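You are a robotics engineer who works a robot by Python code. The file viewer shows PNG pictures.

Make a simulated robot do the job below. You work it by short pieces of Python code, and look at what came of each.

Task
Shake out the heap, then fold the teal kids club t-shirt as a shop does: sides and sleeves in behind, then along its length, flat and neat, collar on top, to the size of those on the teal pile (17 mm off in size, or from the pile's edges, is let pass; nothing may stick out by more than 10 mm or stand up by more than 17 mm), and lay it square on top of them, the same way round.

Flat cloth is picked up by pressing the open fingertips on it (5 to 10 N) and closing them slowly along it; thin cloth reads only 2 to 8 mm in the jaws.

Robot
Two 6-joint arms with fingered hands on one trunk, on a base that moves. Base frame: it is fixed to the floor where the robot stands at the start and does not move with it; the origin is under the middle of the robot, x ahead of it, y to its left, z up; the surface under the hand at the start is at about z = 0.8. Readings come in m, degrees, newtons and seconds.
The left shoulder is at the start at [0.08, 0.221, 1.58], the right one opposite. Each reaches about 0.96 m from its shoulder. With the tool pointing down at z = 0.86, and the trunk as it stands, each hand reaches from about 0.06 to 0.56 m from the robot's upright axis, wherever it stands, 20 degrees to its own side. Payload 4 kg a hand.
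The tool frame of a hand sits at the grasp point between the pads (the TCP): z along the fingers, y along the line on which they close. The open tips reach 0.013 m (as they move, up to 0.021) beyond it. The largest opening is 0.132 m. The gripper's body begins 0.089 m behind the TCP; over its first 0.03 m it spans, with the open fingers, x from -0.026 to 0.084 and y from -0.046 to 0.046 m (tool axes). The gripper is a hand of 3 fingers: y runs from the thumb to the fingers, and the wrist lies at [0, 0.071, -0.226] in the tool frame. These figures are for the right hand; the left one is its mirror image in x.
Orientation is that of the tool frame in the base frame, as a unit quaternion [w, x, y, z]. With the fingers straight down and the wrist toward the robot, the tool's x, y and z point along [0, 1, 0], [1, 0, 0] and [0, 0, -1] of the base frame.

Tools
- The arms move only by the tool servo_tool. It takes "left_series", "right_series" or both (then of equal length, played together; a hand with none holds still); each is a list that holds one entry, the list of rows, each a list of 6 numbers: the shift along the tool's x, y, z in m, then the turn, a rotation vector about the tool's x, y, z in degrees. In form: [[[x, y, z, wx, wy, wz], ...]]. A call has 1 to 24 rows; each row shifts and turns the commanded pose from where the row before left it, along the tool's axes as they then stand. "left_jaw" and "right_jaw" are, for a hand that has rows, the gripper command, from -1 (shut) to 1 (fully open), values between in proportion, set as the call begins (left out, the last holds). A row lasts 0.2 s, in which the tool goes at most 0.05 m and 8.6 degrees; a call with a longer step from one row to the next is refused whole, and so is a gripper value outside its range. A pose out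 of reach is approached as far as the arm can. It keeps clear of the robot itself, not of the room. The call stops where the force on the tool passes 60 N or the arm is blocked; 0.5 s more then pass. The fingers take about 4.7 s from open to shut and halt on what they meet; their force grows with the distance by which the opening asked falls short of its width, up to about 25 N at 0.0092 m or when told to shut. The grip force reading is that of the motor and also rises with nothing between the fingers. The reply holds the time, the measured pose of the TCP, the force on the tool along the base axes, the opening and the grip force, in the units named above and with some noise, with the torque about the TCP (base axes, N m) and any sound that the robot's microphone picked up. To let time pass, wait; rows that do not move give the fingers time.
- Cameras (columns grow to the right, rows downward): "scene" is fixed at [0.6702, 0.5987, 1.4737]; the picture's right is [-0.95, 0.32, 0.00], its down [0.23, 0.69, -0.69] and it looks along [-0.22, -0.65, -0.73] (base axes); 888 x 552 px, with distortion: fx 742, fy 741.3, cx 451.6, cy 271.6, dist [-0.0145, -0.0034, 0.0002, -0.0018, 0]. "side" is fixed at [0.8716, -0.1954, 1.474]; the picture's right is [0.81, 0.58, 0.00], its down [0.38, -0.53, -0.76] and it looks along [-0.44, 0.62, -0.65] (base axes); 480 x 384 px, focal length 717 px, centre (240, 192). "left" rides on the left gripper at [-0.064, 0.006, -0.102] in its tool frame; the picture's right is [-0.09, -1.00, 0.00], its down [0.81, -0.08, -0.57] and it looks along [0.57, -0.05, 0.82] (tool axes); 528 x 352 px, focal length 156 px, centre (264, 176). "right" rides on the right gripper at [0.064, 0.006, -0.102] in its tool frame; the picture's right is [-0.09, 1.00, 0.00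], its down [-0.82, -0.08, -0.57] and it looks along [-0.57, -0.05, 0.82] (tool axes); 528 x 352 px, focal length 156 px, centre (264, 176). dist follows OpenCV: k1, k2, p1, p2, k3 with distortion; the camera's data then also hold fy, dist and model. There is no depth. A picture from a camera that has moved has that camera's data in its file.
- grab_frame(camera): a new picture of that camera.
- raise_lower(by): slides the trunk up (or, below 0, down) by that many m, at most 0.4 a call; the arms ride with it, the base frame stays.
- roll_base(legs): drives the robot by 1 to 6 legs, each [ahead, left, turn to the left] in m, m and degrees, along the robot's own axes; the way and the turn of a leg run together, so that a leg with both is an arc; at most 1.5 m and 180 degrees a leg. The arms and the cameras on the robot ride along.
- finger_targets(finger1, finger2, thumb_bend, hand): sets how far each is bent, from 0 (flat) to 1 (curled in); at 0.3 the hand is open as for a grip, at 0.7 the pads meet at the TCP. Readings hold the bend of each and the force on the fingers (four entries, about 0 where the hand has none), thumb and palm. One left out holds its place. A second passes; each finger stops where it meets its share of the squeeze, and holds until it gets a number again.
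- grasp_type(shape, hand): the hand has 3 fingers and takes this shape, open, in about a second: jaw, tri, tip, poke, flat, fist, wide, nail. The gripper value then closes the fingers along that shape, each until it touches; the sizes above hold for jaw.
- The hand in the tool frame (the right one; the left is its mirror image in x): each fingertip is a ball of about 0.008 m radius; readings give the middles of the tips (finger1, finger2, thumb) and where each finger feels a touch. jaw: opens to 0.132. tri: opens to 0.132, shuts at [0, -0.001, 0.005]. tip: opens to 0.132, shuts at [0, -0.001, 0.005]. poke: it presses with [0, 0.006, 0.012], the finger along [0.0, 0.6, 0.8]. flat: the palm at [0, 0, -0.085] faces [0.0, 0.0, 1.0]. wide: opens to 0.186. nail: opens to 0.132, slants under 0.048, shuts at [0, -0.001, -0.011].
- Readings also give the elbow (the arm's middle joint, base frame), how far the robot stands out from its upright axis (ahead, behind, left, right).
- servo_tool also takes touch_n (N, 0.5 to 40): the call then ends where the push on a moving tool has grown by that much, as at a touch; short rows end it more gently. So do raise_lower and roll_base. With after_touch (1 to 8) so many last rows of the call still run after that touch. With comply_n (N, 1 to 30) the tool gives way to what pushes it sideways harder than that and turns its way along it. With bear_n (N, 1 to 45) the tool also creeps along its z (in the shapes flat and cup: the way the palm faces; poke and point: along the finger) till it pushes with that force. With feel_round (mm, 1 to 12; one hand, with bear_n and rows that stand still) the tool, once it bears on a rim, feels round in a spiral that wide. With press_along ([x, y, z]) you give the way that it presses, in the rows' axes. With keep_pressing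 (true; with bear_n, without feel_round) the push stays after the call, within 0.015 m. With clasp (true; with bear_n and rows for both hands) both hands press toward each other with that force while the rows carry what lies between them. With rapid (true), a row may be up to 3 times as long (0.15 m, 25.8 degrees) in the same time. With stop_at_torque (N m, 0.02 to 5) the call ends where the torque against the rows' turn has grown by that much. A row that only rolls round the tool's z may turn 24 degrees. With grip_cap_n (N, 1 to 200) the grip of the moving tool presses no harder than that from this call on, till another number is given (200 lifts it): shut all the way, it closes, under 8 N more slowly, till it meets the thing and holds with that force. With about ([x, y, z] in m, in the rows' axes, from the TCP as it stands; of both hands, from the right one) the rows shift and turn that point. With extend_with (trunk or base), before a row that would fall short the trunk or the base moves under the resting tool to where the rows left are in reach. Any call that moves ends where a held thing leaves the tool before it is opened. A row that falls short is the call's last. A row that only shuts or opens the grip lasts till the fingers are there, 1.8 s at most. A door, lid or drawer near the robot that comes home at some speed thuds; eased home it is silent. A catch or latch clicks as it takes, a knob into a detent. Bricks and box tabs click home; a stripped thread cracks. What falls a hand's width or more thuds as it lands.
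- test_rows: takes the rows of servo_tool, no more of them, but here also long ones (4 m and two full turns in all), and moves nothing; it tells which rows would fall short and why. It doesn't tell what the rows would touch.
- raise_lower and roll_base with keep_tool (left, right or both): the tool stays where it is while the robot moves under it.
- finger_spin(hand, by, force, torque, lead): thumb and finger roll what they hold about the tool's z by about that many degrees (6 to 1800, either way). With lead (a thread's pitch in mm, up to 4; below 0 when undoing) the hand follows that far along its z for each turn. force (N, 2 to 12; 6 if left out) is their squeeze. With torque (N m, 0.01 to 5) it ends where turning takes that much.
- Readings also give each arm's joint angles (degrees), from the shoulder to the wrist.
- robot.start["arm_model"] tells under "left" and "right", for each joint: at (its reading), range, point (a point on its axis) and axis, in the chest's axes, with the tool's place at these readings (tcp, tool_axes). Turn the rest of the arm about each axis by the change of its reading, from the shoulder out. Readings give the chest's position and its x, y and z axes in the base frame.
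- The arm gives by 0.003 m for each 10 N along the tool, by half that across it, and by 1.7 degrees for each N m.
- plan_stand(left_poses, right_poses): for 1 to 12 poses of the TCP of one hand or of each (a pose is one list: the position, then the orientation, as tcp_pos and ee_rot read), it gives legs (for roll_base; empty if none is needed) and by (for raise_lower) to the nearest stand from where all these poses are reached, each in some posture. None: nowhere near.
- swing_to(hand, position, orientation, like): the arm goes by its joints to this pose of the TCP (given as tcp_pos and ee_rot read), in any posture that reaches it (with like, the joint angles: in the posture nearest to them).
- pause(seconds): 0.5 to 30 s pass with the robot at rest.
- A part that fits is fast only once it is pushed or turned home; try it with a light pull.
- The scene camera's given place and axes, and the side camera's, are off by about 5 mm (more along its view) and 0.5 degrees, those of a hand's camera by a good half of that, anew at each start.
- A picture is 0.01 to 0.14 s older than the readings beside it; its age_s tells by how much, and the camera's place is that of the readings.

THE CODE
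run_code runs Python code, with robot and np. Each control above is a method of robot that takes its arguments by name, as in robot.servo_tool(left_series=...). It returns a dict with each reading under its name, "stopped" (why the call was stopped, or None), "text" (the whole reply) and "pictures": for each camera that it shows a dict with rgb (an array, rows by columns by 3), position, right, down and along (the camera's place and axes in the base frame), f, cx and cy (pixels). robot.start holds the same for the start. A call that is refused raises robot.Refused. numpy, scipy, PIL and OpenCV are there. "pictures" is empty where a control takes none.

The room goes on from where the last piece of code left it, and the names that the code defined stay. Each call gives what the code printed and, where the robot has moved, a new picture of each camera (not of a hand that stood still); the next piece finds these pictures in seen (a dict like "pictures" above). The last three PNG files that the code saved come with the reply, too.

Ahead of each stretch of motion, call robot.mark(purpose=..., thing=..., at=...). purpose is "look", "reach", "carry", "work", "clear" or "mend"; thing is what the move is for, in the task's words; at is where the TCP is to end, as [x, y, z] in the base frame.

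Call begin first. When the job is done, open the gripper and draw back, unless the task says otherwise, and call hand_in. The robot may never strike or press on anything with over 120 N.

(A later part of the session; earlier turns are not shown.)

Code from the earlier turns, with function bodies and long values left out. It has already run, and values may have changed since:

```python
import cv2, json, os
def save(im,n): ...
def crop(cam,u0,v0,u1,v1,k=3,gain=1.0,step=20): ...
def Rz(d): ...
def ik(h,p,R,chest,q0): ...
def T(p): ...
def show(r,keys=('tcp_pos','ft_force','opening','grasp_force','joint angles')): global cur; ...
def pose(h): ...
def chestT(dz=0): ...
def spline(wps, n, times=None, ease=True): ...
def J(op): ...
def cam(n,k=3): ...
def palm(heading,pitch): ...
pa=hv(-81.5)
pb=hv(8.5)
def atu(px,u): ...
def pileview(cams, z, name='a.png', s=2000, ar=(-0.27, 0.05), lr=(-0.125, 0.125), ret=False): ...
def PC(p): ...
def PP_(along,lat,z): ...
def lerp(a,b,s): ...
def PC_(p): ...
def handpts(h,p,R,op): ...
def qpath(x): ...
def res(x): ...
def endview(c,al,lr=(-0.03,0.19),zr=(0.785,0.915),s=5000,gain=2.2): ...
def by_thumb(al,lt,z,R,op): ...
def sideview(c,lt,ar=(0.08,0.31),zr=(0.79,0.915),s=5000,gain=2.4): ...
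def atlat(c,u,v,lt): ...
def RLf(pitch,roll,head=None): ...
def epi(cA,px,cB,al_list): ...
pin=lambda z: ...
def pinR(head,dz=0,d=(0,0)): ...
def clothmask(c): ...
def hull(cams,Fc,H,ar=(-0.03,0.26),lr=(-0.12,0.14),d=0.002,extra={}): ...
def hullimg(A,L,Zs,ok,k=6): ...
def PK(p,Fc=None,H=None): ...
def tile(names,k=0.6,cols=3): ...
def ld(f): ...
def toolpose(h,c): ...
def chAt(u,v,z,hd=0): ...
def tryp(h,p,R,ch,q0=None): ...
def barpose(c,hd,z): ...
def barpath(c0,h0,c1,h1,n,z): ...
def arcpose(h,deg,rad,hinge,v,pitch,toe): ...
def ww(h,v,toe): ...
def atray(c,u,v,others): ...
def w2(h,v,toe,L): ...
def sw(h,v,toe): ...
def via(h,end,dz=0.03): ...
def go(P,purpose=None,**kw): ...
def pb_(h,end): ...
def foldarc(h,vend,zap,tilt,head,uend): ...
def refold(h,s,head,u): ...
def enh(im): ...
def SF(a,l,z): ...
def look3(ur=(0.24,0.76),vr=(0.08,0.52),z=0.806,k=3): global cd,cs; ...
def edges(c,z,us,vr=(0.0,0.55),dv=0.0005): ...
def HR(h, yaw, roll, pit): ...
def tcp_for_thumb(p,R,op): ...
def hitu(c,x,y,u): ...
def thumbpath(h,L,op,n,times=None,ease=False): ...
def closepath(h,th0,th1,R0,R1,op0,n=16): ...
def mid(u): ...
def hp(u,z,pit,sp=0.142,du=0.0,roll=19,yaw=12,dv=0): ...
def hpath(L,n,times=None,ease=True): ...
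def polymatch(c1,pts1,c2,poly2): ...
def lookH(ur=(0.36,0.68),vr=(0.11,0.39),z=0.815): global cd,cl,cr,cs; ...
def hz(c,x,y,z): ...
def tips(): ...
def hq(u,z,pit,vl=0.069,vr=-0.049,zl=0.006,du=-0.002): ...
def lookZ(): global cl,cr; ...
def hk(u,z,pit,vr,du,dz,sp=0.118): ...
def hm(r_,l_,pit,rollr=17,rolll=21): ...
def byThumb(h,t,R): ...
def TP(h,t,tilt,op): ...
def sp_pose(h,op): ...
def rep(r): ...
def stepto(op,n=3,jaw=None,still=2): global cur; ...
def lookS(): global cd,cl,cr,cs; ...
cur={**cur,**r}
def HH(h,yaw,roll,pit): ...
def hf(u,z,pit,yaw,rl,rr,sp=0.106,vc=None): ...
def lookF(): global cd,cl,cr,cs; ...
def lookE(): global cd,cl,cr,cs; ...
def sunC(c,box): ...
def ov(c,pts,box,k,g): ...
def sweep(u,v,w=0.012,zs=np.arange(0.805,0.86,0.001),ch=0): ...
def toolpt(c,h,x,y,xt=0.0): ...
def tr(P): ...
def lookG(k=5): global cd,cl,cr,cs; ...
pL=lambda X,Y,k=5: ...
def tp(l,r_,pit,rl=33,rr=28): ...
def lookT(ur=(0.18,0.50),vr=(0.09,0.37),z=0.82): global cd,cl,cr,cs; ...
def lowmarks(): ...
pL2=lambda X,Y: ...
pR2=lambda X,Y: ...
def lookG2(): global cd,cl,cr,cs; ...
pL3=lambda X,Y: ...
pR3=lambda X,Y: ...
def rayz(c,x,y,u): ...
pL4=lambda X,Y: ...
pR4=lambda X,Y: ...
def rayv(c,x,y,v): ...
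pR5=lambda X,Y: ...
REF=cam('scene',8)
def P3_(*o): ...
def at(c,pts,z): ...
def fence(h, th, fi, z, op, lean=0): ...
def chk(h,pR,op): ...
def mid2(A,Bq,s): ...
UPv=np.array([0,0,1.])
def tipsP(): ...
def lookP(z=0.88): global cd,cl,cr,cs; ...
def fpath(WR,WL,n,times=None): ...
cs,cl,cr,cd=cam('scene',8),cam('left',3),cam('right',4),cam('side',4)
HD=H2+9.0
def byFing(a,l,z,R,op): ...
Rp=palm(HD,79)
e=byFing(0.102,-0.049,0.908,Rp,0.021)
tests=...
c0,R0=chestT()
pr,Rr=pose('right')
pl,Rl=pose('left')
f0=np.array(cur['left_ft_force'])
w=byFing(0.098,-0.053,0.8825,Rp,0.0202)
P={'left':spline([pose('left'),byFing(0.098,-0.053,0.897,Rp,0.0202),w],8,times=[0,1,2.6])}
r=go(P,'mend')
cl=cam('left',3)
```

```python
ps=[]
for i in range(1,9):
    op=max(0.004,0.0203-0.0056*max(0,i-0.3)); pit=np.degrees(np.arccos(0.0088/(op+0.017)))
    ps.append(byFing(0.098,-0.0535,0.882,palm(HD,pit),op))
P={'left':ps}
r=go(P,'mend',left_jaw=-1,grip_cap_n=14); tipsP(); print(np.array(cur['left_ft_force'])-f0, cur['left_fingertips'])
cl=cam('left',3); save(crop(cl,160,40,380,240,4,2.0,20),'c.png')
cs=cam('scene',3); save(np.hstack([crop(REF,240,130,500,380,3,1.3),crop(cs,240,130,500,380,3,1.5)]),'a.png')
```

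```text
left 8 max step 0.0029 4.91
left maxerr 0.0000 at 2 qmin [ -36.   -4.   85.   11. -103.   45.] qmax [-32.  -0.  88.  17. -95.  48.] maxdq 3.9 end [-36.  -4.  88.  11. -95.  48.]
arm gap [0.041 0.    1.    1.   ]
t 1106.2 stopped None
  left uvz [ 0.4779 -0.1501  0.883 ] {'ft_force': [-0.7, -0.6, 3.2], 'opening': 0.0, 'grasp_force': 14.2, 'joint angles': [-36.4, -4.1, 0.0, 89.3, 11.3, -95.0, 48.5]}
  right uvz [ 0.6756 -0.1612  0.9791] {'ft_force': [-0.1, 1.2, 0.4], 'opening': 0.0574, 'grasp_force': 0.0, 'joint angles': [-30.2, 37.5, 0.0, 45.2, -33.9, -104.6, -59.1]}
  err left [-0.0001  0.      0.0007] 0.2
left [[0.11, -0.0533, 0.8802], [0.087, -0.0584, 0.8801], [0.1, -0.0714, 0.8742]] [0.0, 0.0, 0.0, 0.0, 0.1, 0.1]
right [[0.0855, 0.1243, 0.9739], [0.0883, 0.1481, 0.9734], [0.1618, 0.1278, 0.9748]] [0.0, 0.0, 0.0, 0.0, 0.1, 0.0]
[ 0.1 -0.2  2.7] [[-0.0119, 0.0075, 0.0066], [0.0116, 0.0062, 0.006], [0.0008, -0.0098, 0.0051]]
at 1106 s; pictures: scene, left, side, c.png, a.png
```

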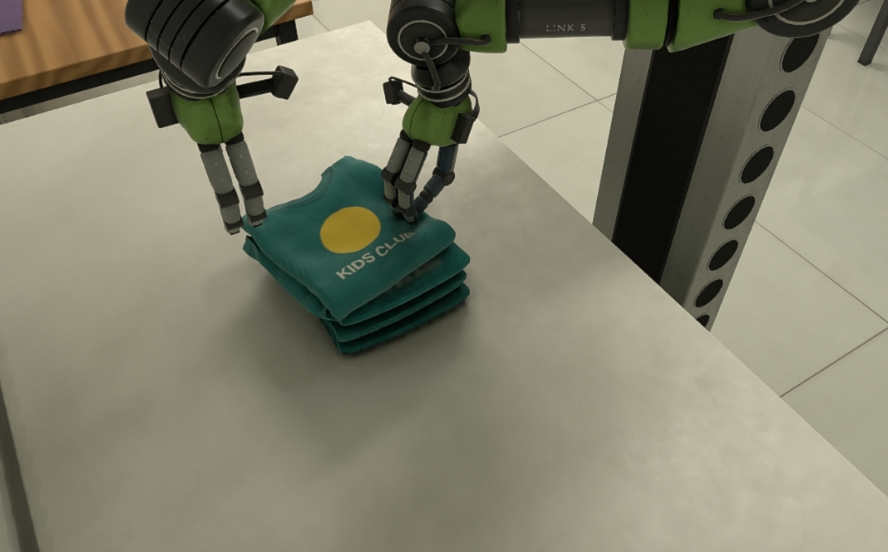

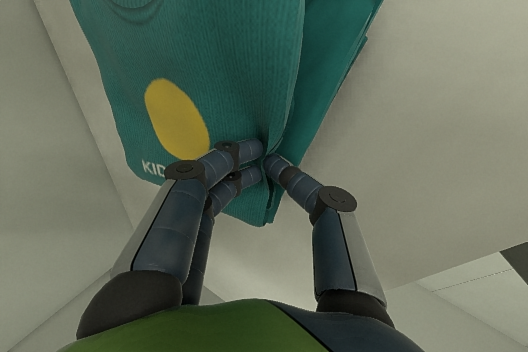

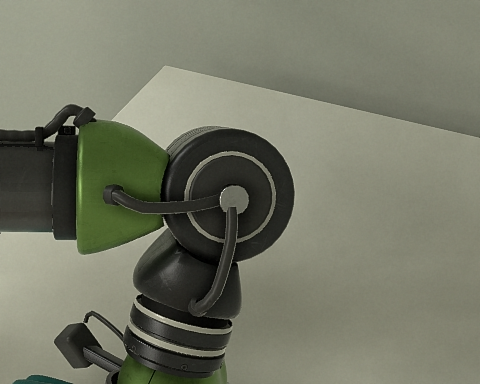

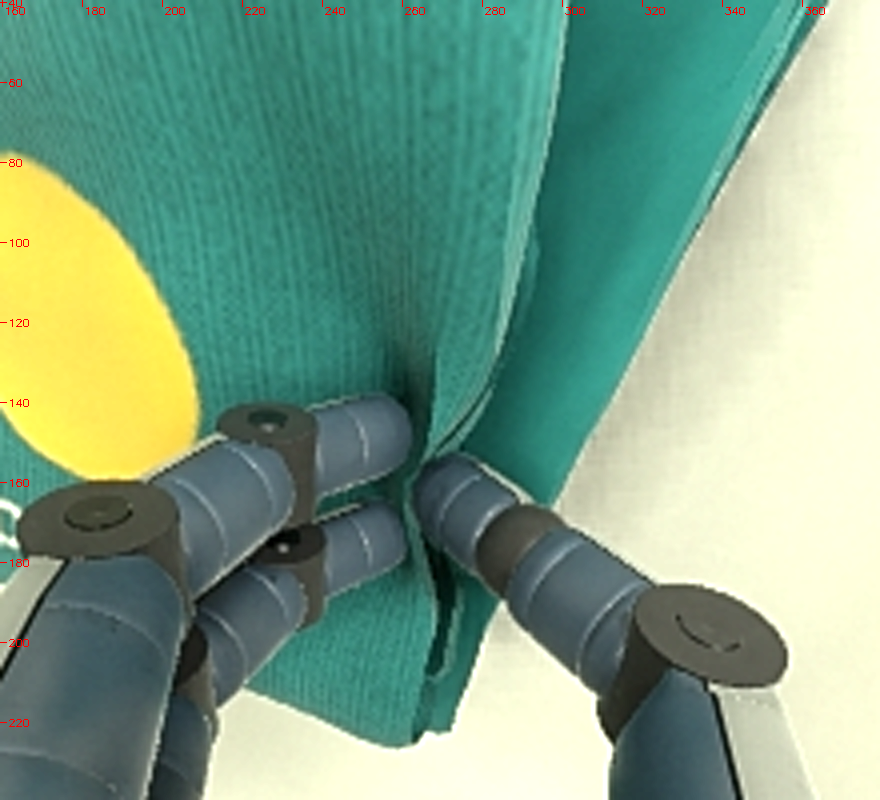

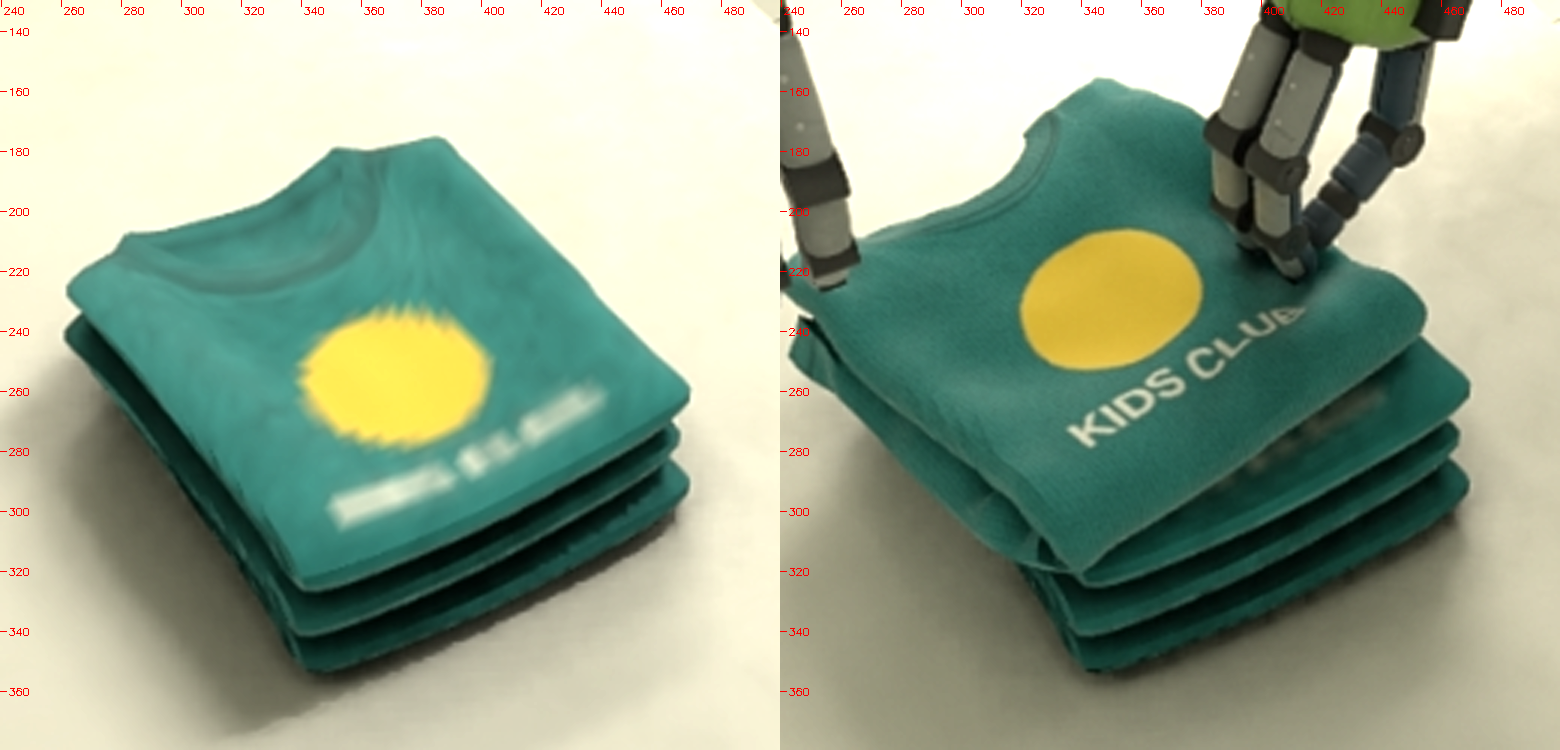

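```python
def mv(dal,dlat,dz,dh,h='left'):
    p,R=pose(h); return (p+dal*pa+dlat*pb+dz*UPv,Rz(dh)@R)
P={'left':spline([pose('left'),mv(-0.001,-0.001,0.011,0),mv(-0.013,-0.011,0.013,-5)],10,times=[0,1,2.5])}
r=go(P,'mend'); tipsP(); print(np.array(cur['left_ft_force'])-f0)
def lookQ():
    global cs,cl,cr
    cs,cl,cr=cam('scene',4),cam('left',3),cam('right',3)
    save(np.hstack([crop(cs,220,130,500,380,3,1.6),cv2.copyMakeBorder(crop(cl,160,0,380,240,3,2.0,20),0,30,0,0,0)]),'a.png')
    pileview([cs,cl,cr],[0.88]*3,'b.png',1900,ar=(-0.26,0.04),lr=(-0.14,0.13))
lookQ()
```

```text
left 10 max step 0.0033 1.11
left maxerr 0.0000 at 5 qmin [-36.  -7.  89.  10. -98.  43.] qmax [-35.  -4.  94.  11. -95.  48.] maxdq 1.2 end [-35.  -7.  94.  10. -98.  43.]
arm gap [0.045 4.    1.    1.   ]
t 1108.7 stopped None
  left uvz [ 0.4664 -0.1375  0.8949] {'ft_force': [0.8, -0.8, 0.8], 'opening': 0.0, 'grasp_force': 13.7, 'joint angles': [-35.5, -7.2, 0.0, 94.5, 10.4, -98.2, 43.4]}
  right uvz [ 0.6757 -0.1611  0.979 ] {'ft_force': [-0.1, 1.2, 0.4], 'opening': 0.0574, 'grasp_force': 0.1, 'joint angles': [-30.2, 37.5, 0.0, 45.2, -33.9, -104.6, -59.1]}
  err left [ 0.0003  0.0004 -0.0011] 0.3
left [[0.0975, -0.0648, 0.8921], [0.0742, -0.068, 0.892], [0.0861, -0.0821, 0.8862]] [0.0, 0.1, 0.0, 0.1, 0.1, 0.1]
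right [[0.0855, 0.1244, 0.9738], [0.0882, 0.1482, 0.9733], [0.1618, 0.128, 0.9747]] [0.0, 0.1, 0.0, 0.0, 0.1, 0.0]
[ 1.6 -0.4  0.3]
at 1109 s; pictures: scene, left, side, a.png, b.png
```

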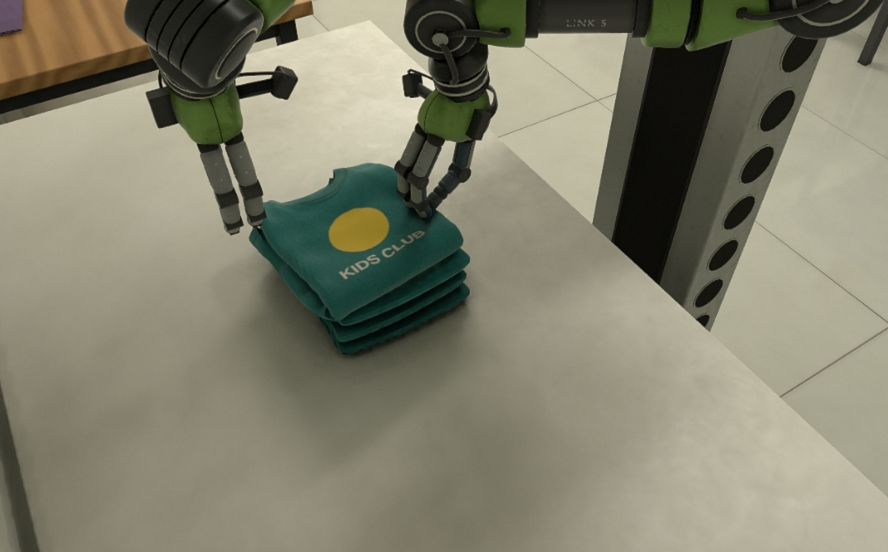

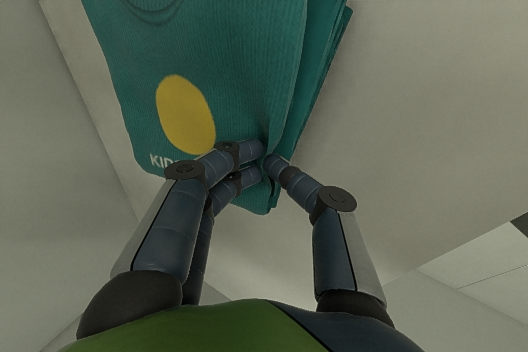

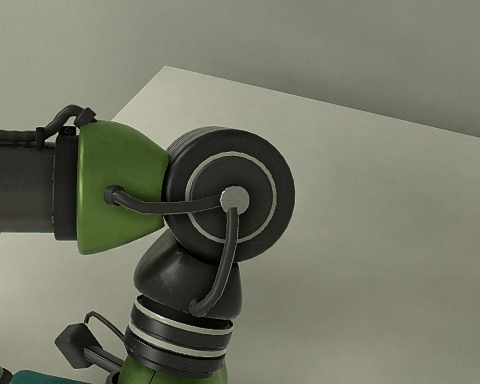

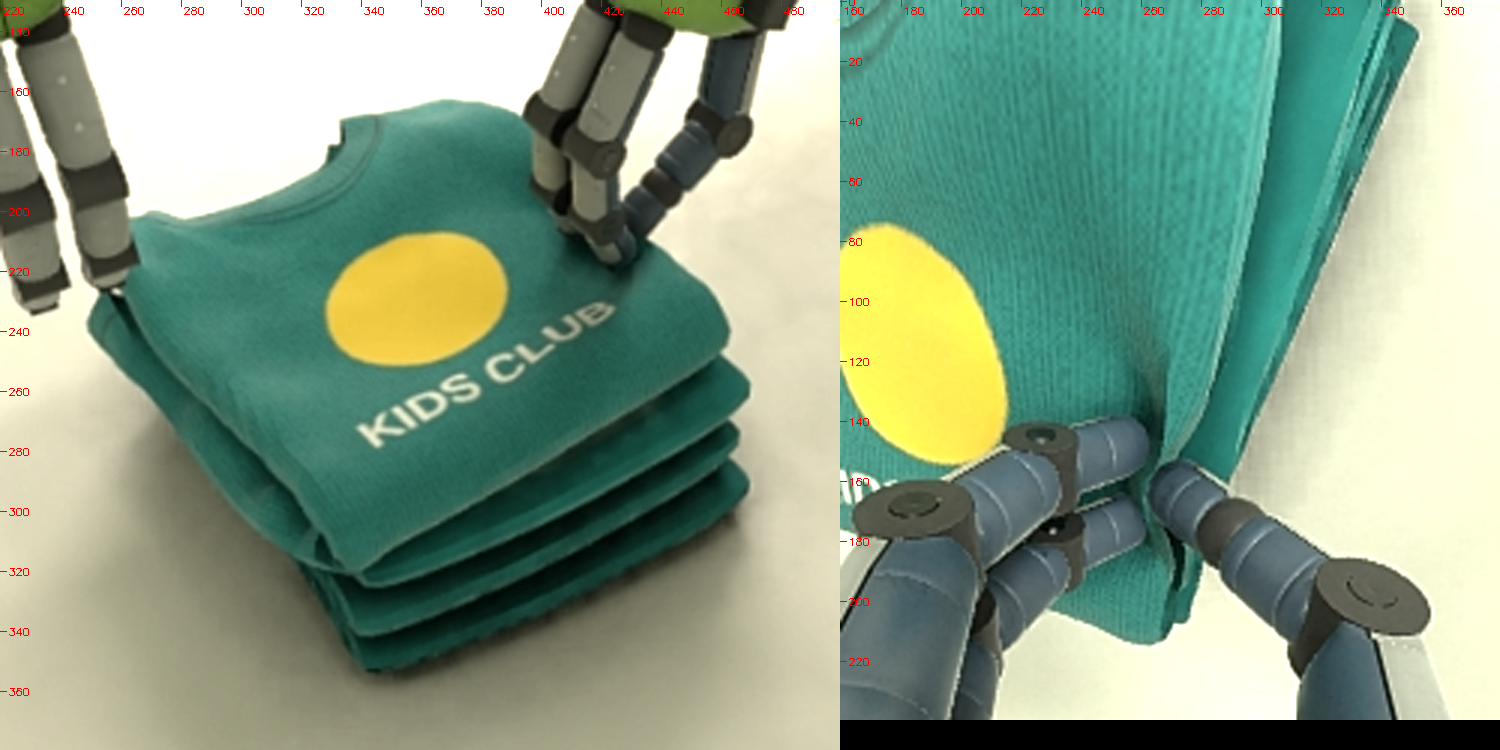

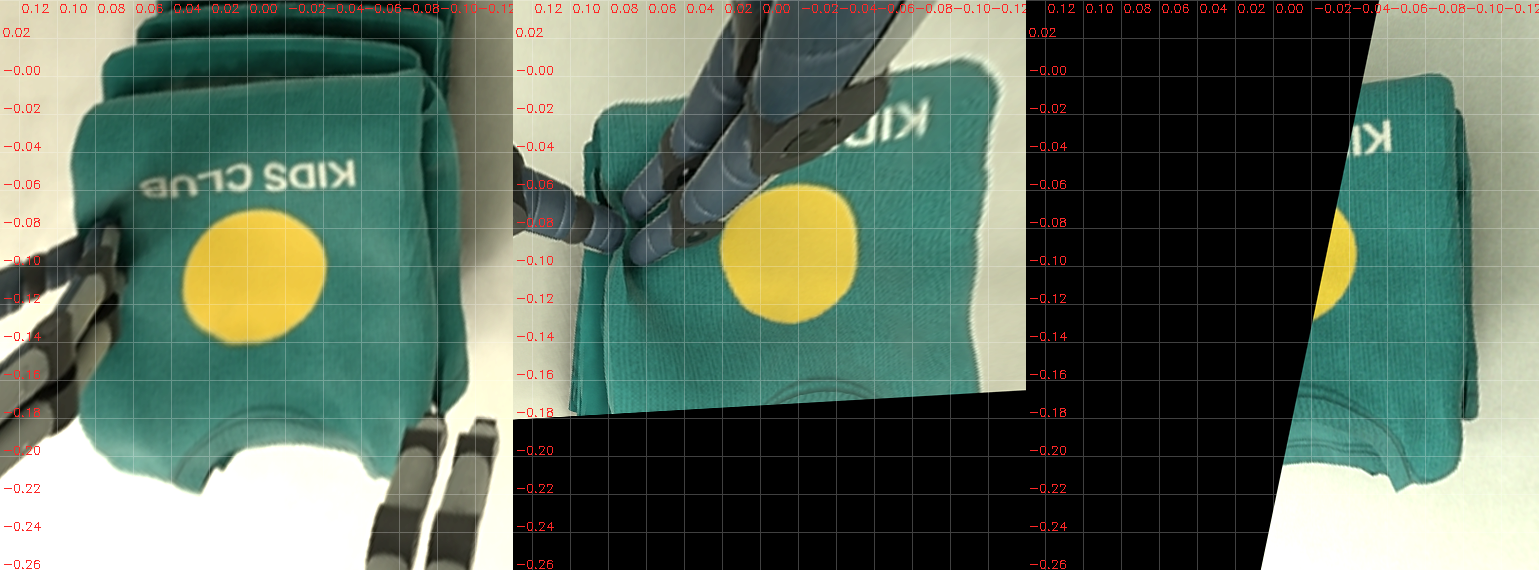

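```python
P={'left':spline([pose('left'),mv(-0.004,-0.0105,-0.002,-2.5)],7)}
r=go(P,'mend'); tipsP(); lookQ()
```

```text
left 7 max step 0.0022 0.48
left maxerr 0.0000 at 3 qmin [-35.  -8.  94.  10. -98.  41.] qmax [-35.  -7.  95.  10. -98.  43.] maxdq 0.8 end [-35.  -8.  95.  10. -98.  41.]
arm gap [0.053 0.    1.    1.   ]
t 1110.8 stopped None
  left uvz [ 0.4559 -0.134   0.8929] {'ft_force': [0.7, -0.5, 0.3], 'opening': 0.0, 'grasp_force': 14.1, 'joint angles': [-36.0, -8.9, 0.0, 95.7, 9.7, -98.2, 41.3]}
  right uvz [ 0.6758 -0.1612  0.979 ] {'ft_force': [0.2, 1.1, 0.2], 'opening': 0.0574, 'grasp_force': 0.0, 'joint angles': [-30.2, 37.5, 0.0, 45.2, -33.9, -104.6, -59.1]}
  err left [0.0002 0.0002 0.    ] 0.3
left [[0.0938, -0.0756, 0.8901], [0.0704, -0.0777, 0.8901], [0.0816, -0.0923, 0.8842]] [0.0, 0.1, 0.1, 0.1, 0.0, 0.1]
right [[0.0855, 0.1245, 0.9738], [0.0882, 0.1483, 0.9733], [0.1618, 0.1281, 0.9747]] [0.0, 0.0, 0.1, 0.1, 0.1, 0.0]
at 1111 s; pictures: scene, left, side, a.png, b.png
```

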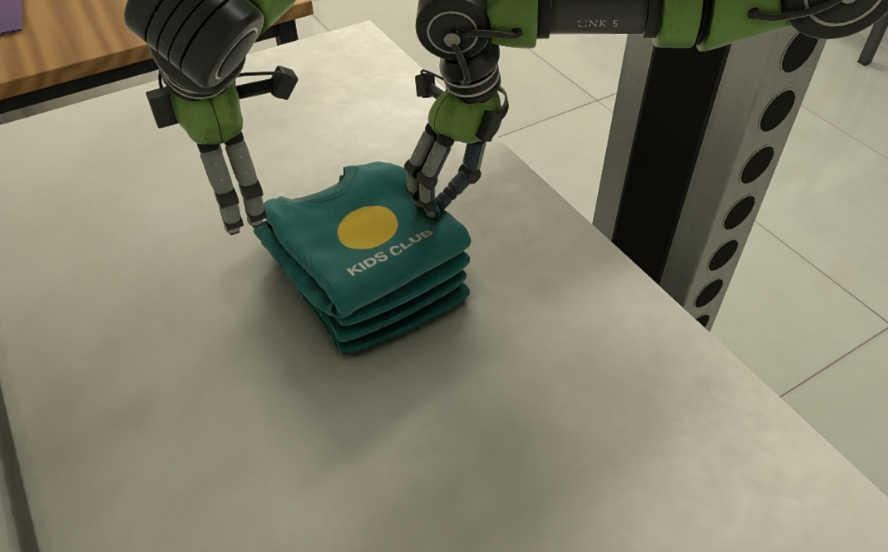

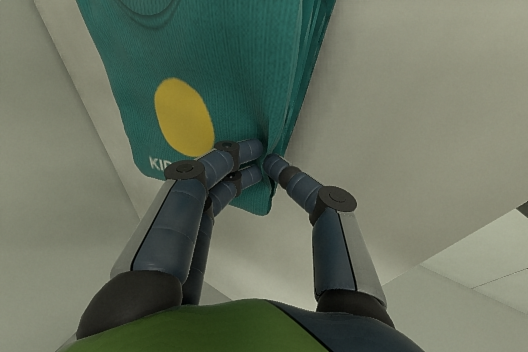

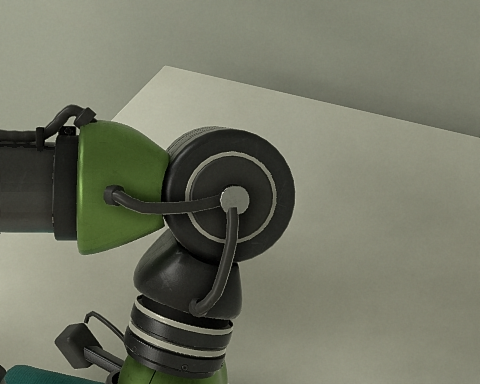

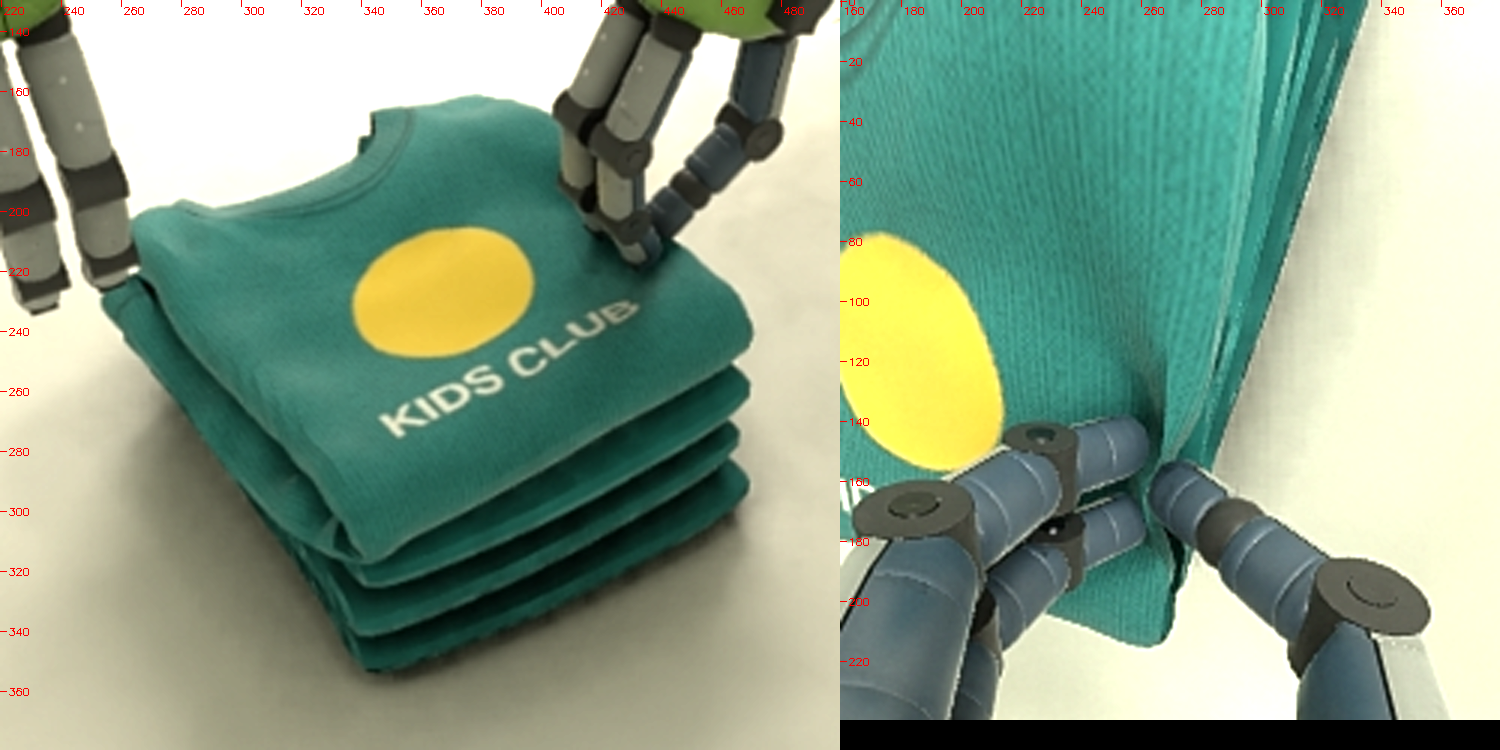

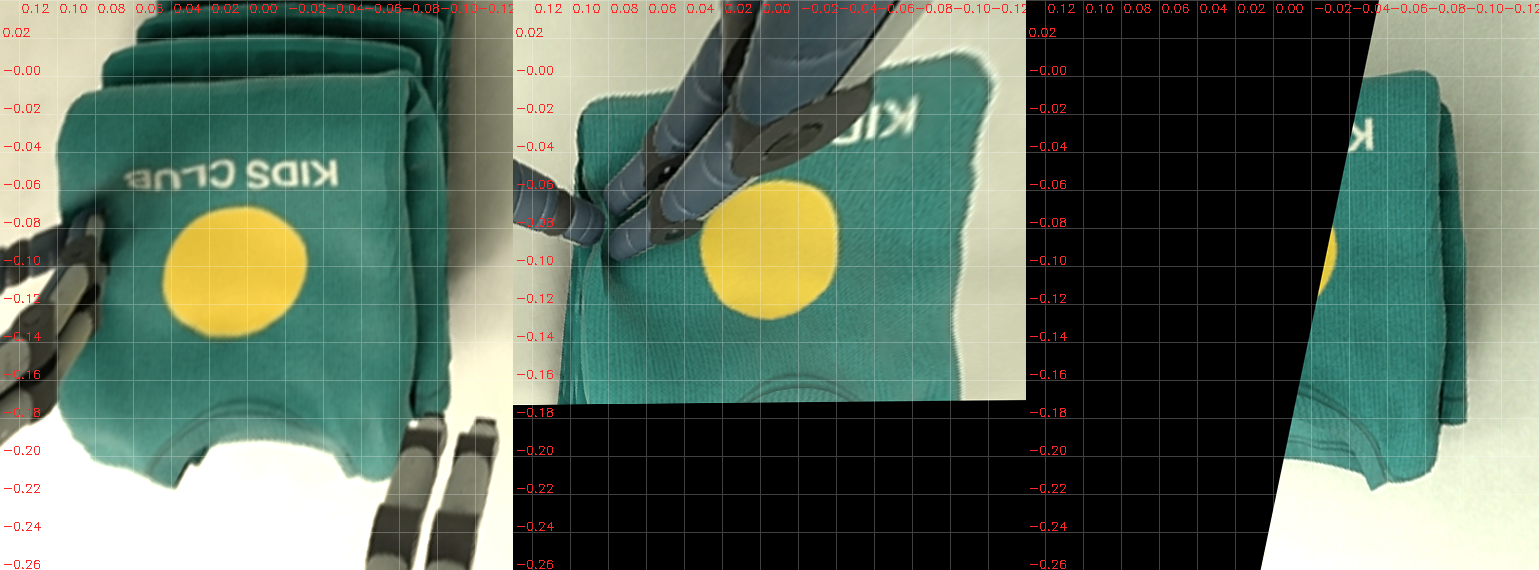

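```python
lookP(0.885); tipsP()
cd=cam('side',3); save(crop(cd,0,0,480,384,2,1.4),'c.png')
```

```text
left [[0.0938, -0.0756, 0.8901], [0.0704, -0.0777, 0.8901], [0.0816, -0.0923, 0.8842]] [0.0, 0.1, 0.1, 0.1, 0.0, 0.1]
right [[0.0855, 0.1245, 0.9738], [0.0882, 0.1483, 0.9733], [0.1618, 0.1281, 0.9747]] [0.0, 0.0, 0.1, 0.1, 0.1, 0.0]
at 1111 s; pictures: a.png, b.png, c.png
```

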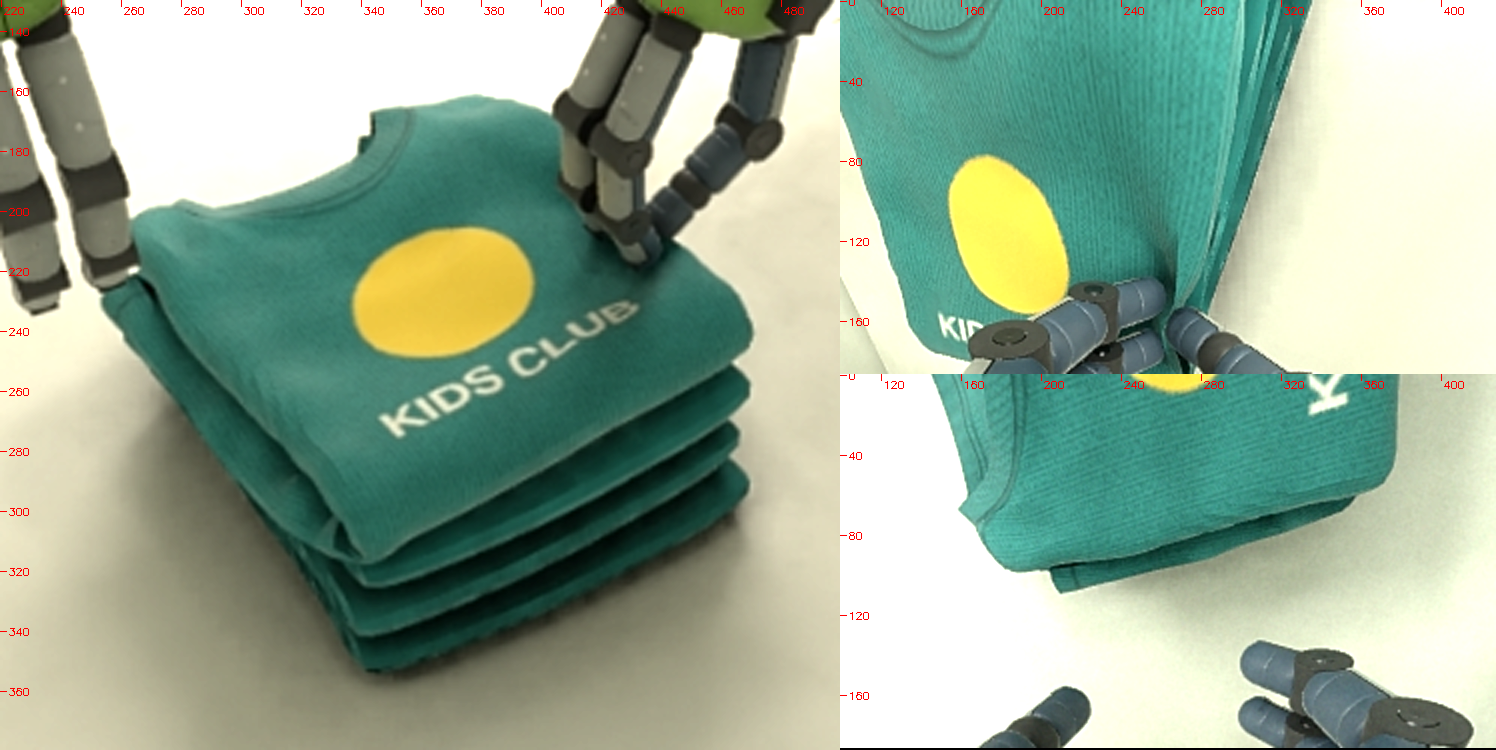

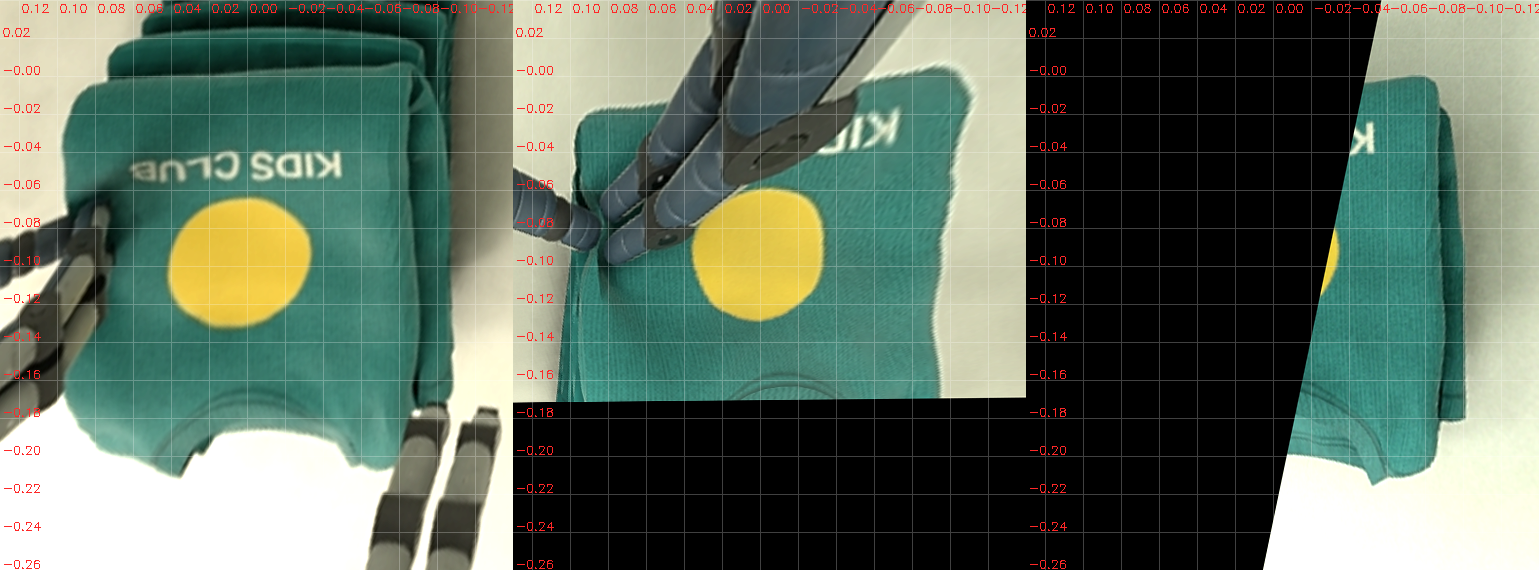

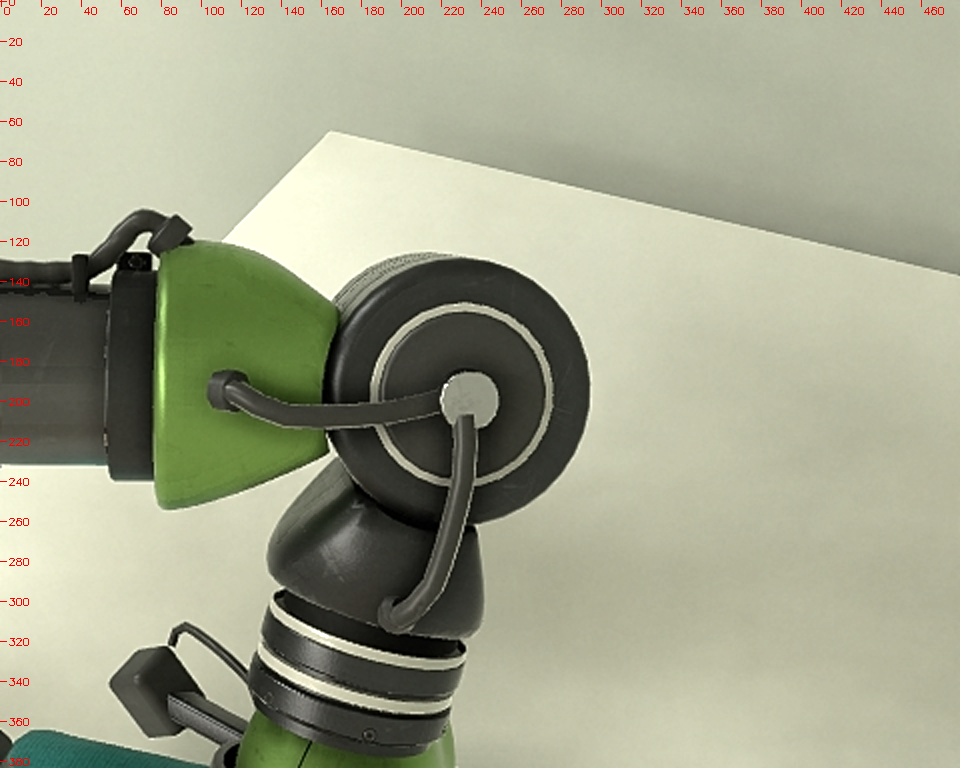

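```python
print(cur['left_opening'] if 'left_opening' in cur else [k for k in cur.keys()])
p0=pose('left')
P={'left':spline([p0,mv(0,0.005,-0.006,0)],3)}
r=go(P,'carry')
tipsP()
p1=pose('left')
up=[mv(0,0,0.002,0),mv(0,0,0.025,0),mv(0,0,0.075,0)]
P={'left':[p1]*6+[mv(0,0,0.001,0),mv(0,0,0.002,0),mv(0,0,0.005,0),mv(0,0,0.012,0),mv(0,0,0.025,0),mv(0,0,0.045,0),mv(0,0,0.062,0),mv(0,0,0.072,0),mv(0,0,0.075,0)]}
print(tr(P))
r=go(P,'clear',left_jaw=J(0.052))
tipsP(); lookP(0.885)
```

```text
0.0
left 3 max step 0.0034 0.0
left maxerr 0.0000 at 0 qmin [-35.  -8.  93.  10. -98.  40.] qmax [-35.  -8.  95.  10. -97.  40.] maxdq 1.2 end [-35.  -8.  93.  10. -97.  40.]
arm gap [0.061 0.    1.    1.   ]
t 1111.7 stopped None
  left uvz [ 0.4605 -0.1335  0.8867] {'ft_force': [-0.4, -1.0, 1.0], 'opening': 0.0, 'grasp_force': 13.9, 'joint angles': [-35.5, -8.1, 0.0, 93.9, 9.6, -97.4, 40.6]}
  right uvz [ 0.6757 -0.1611  0.979 ] {'ft_force': [0.0, 1.1, 0.3], 'opening': 0.0574, 'grasp_force': 0.0, 'joint angles': [-30.2, 37.5, 0.0, 45.2, -33.9, -104.6, -59.1]}
  err left [-0.0004  0.0001 -0.0002] 0.2
left [[0.0938, -0.0721, 0.8842], [0.0702, -0.0731, 0.8839], [0.0814, -0.0877, 0.878]] [0.0, 0.0, 0.0, 0.0, 0.1, 0.1]
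right [[0.0855, 0.1244, 0.9738], [0.0882, 0.1482, 0.9733], [0.1618, 0.128, 0.9747]] [0.0, 0.0, 0.0, 0.0, 0.1, 0.0]
[]
left 15 max step 0.02 0.0
left maxerr 0.0000 at 14 qmin [ -35.   -8.   93.   10. -110.   40.] qmax [-35.  -8. 107.  10. -98.  42.] maxdq 3.6 end [ -35.   -8.  107.   10. -110.   42.]
arm gap [ 0.008 14.     1.     1.   ]
t 1115.8 stopped None
  left uvz [ 0.4607 -0.1331  0.9618] {'ft_force': [0.2, 0.0, -0.3], 'opening': 0.0522, 'grasp_force': 0.1, 'joint angles': [-35.4, -9.0, 0.0, 107.4, 10.1, -109.7, 42.7]}
  right uvz [ 0.6758 -0.1612  0.979 ] {'ft_force': [-0.2, 1.0, 0.1], 'opening': 0.0574, 'grasp_force': 0.1, 'joint angles': [-30.2, 37.5, 0.0, 45.2, -33.9, -104.6, -59.1]}
  err left [0.0002 0.0005 0.0001] 0.2
left [[0.0925, -0.0477, 0.9723], [0.0691, -0.0481, 0.9714], [0.0827, -0.1121, 0.9431]] [0.1, 0.0, 0.0, 0.0, 0.0, 0.0]
right [[0.0855, 0.1245, 0.9738], [0.0882, 0.1483, 0.9733], [0.1618, 0.1281, 0.9747]] [0.0, 0.1, 0.0, 0.0, 0.0, 0.0]
at 1116 s; pictures: scene, left, side, a.png, b.png
```

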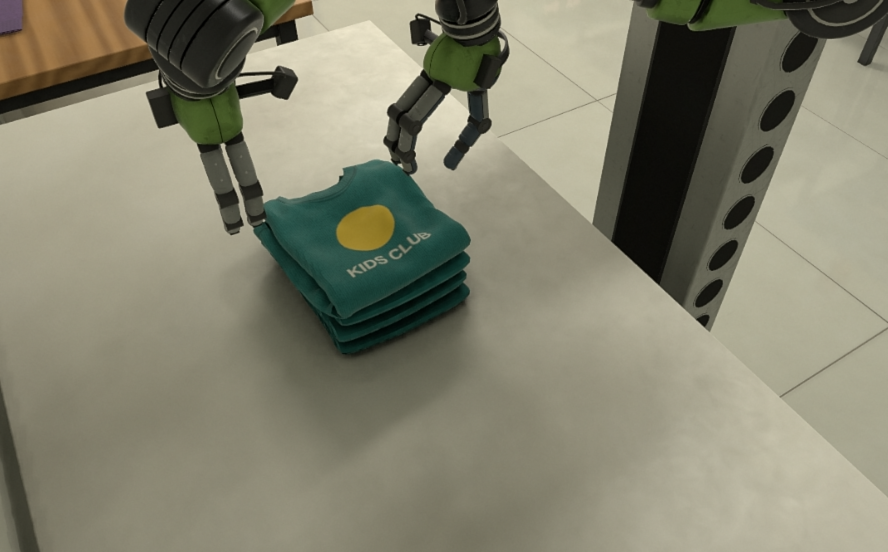

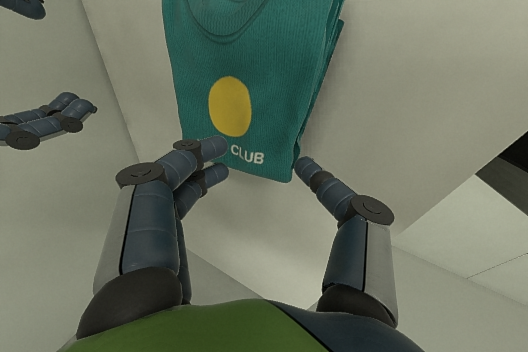

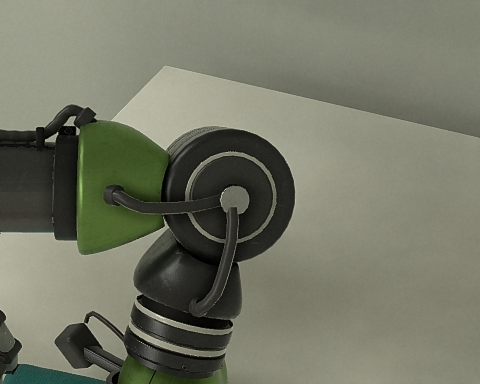

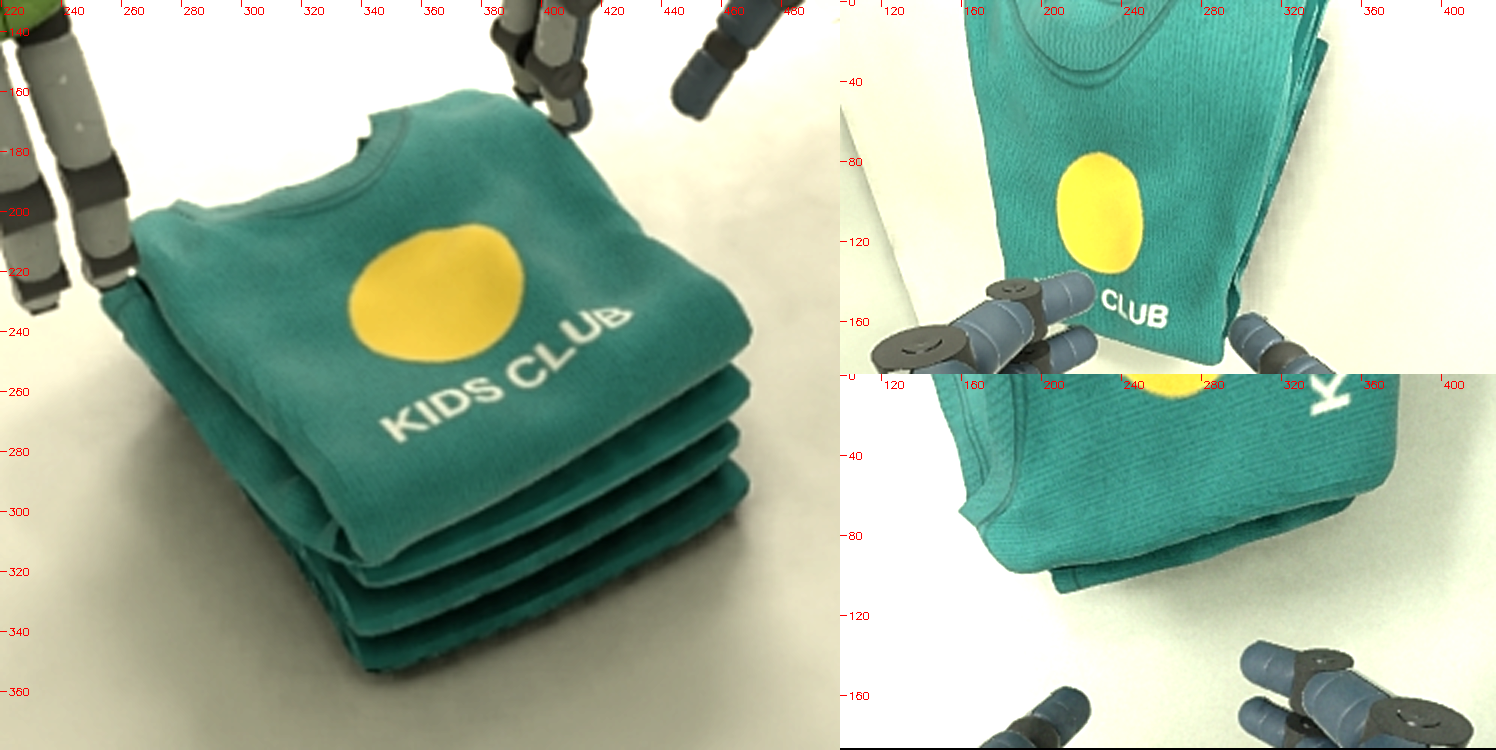

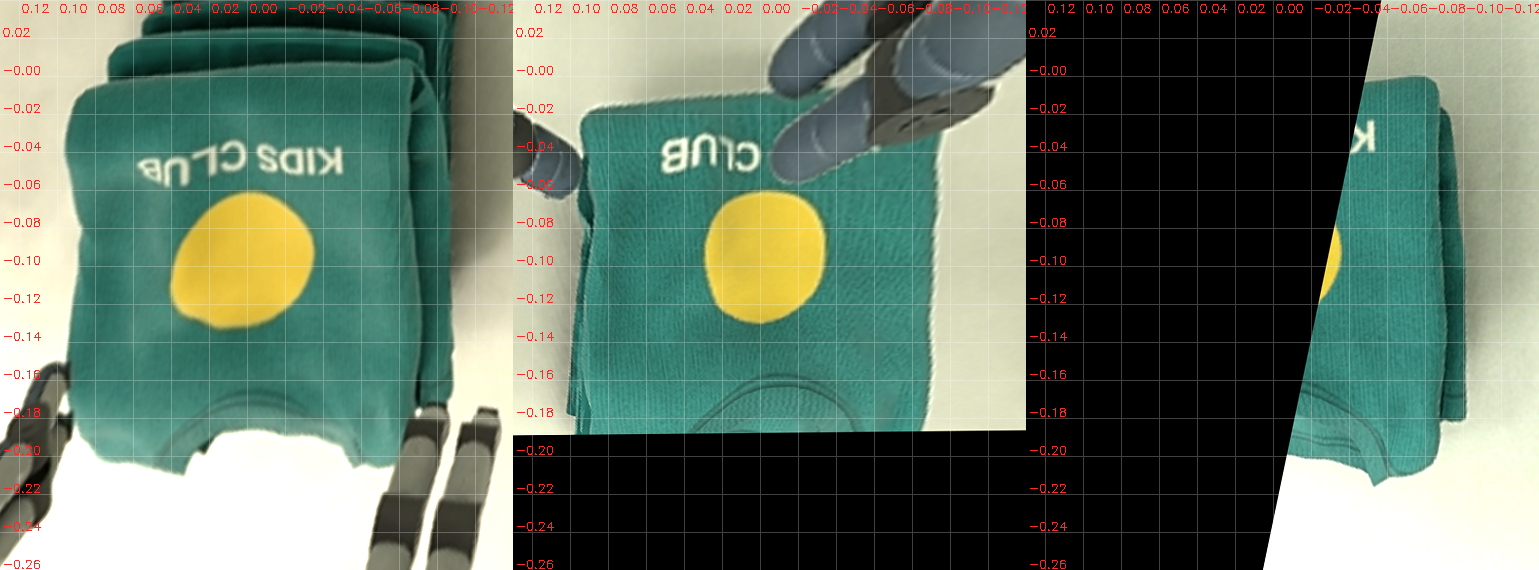

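```python
for c in (cs,cl,cr): print(PC(T(c['position'])))
save(crop(cl,260,0,380,190,5,2.0,10),'a.png')
save(crop(cs,240,150,490,365,5,1.7,10),'c.png')
pileview([cl,cl],[0.87,0.89],'b.png',4000,ar=(-0.2,0.01),lr=(-0.02,0.12))
```

```text
[-0.4768  0.2757  1.4734]
[ 0.1445 -0.1189  1.0554]
[0.1086 0.0737 1.0801]
at 1116 s; pictures: a.png, c.png, b.png
```

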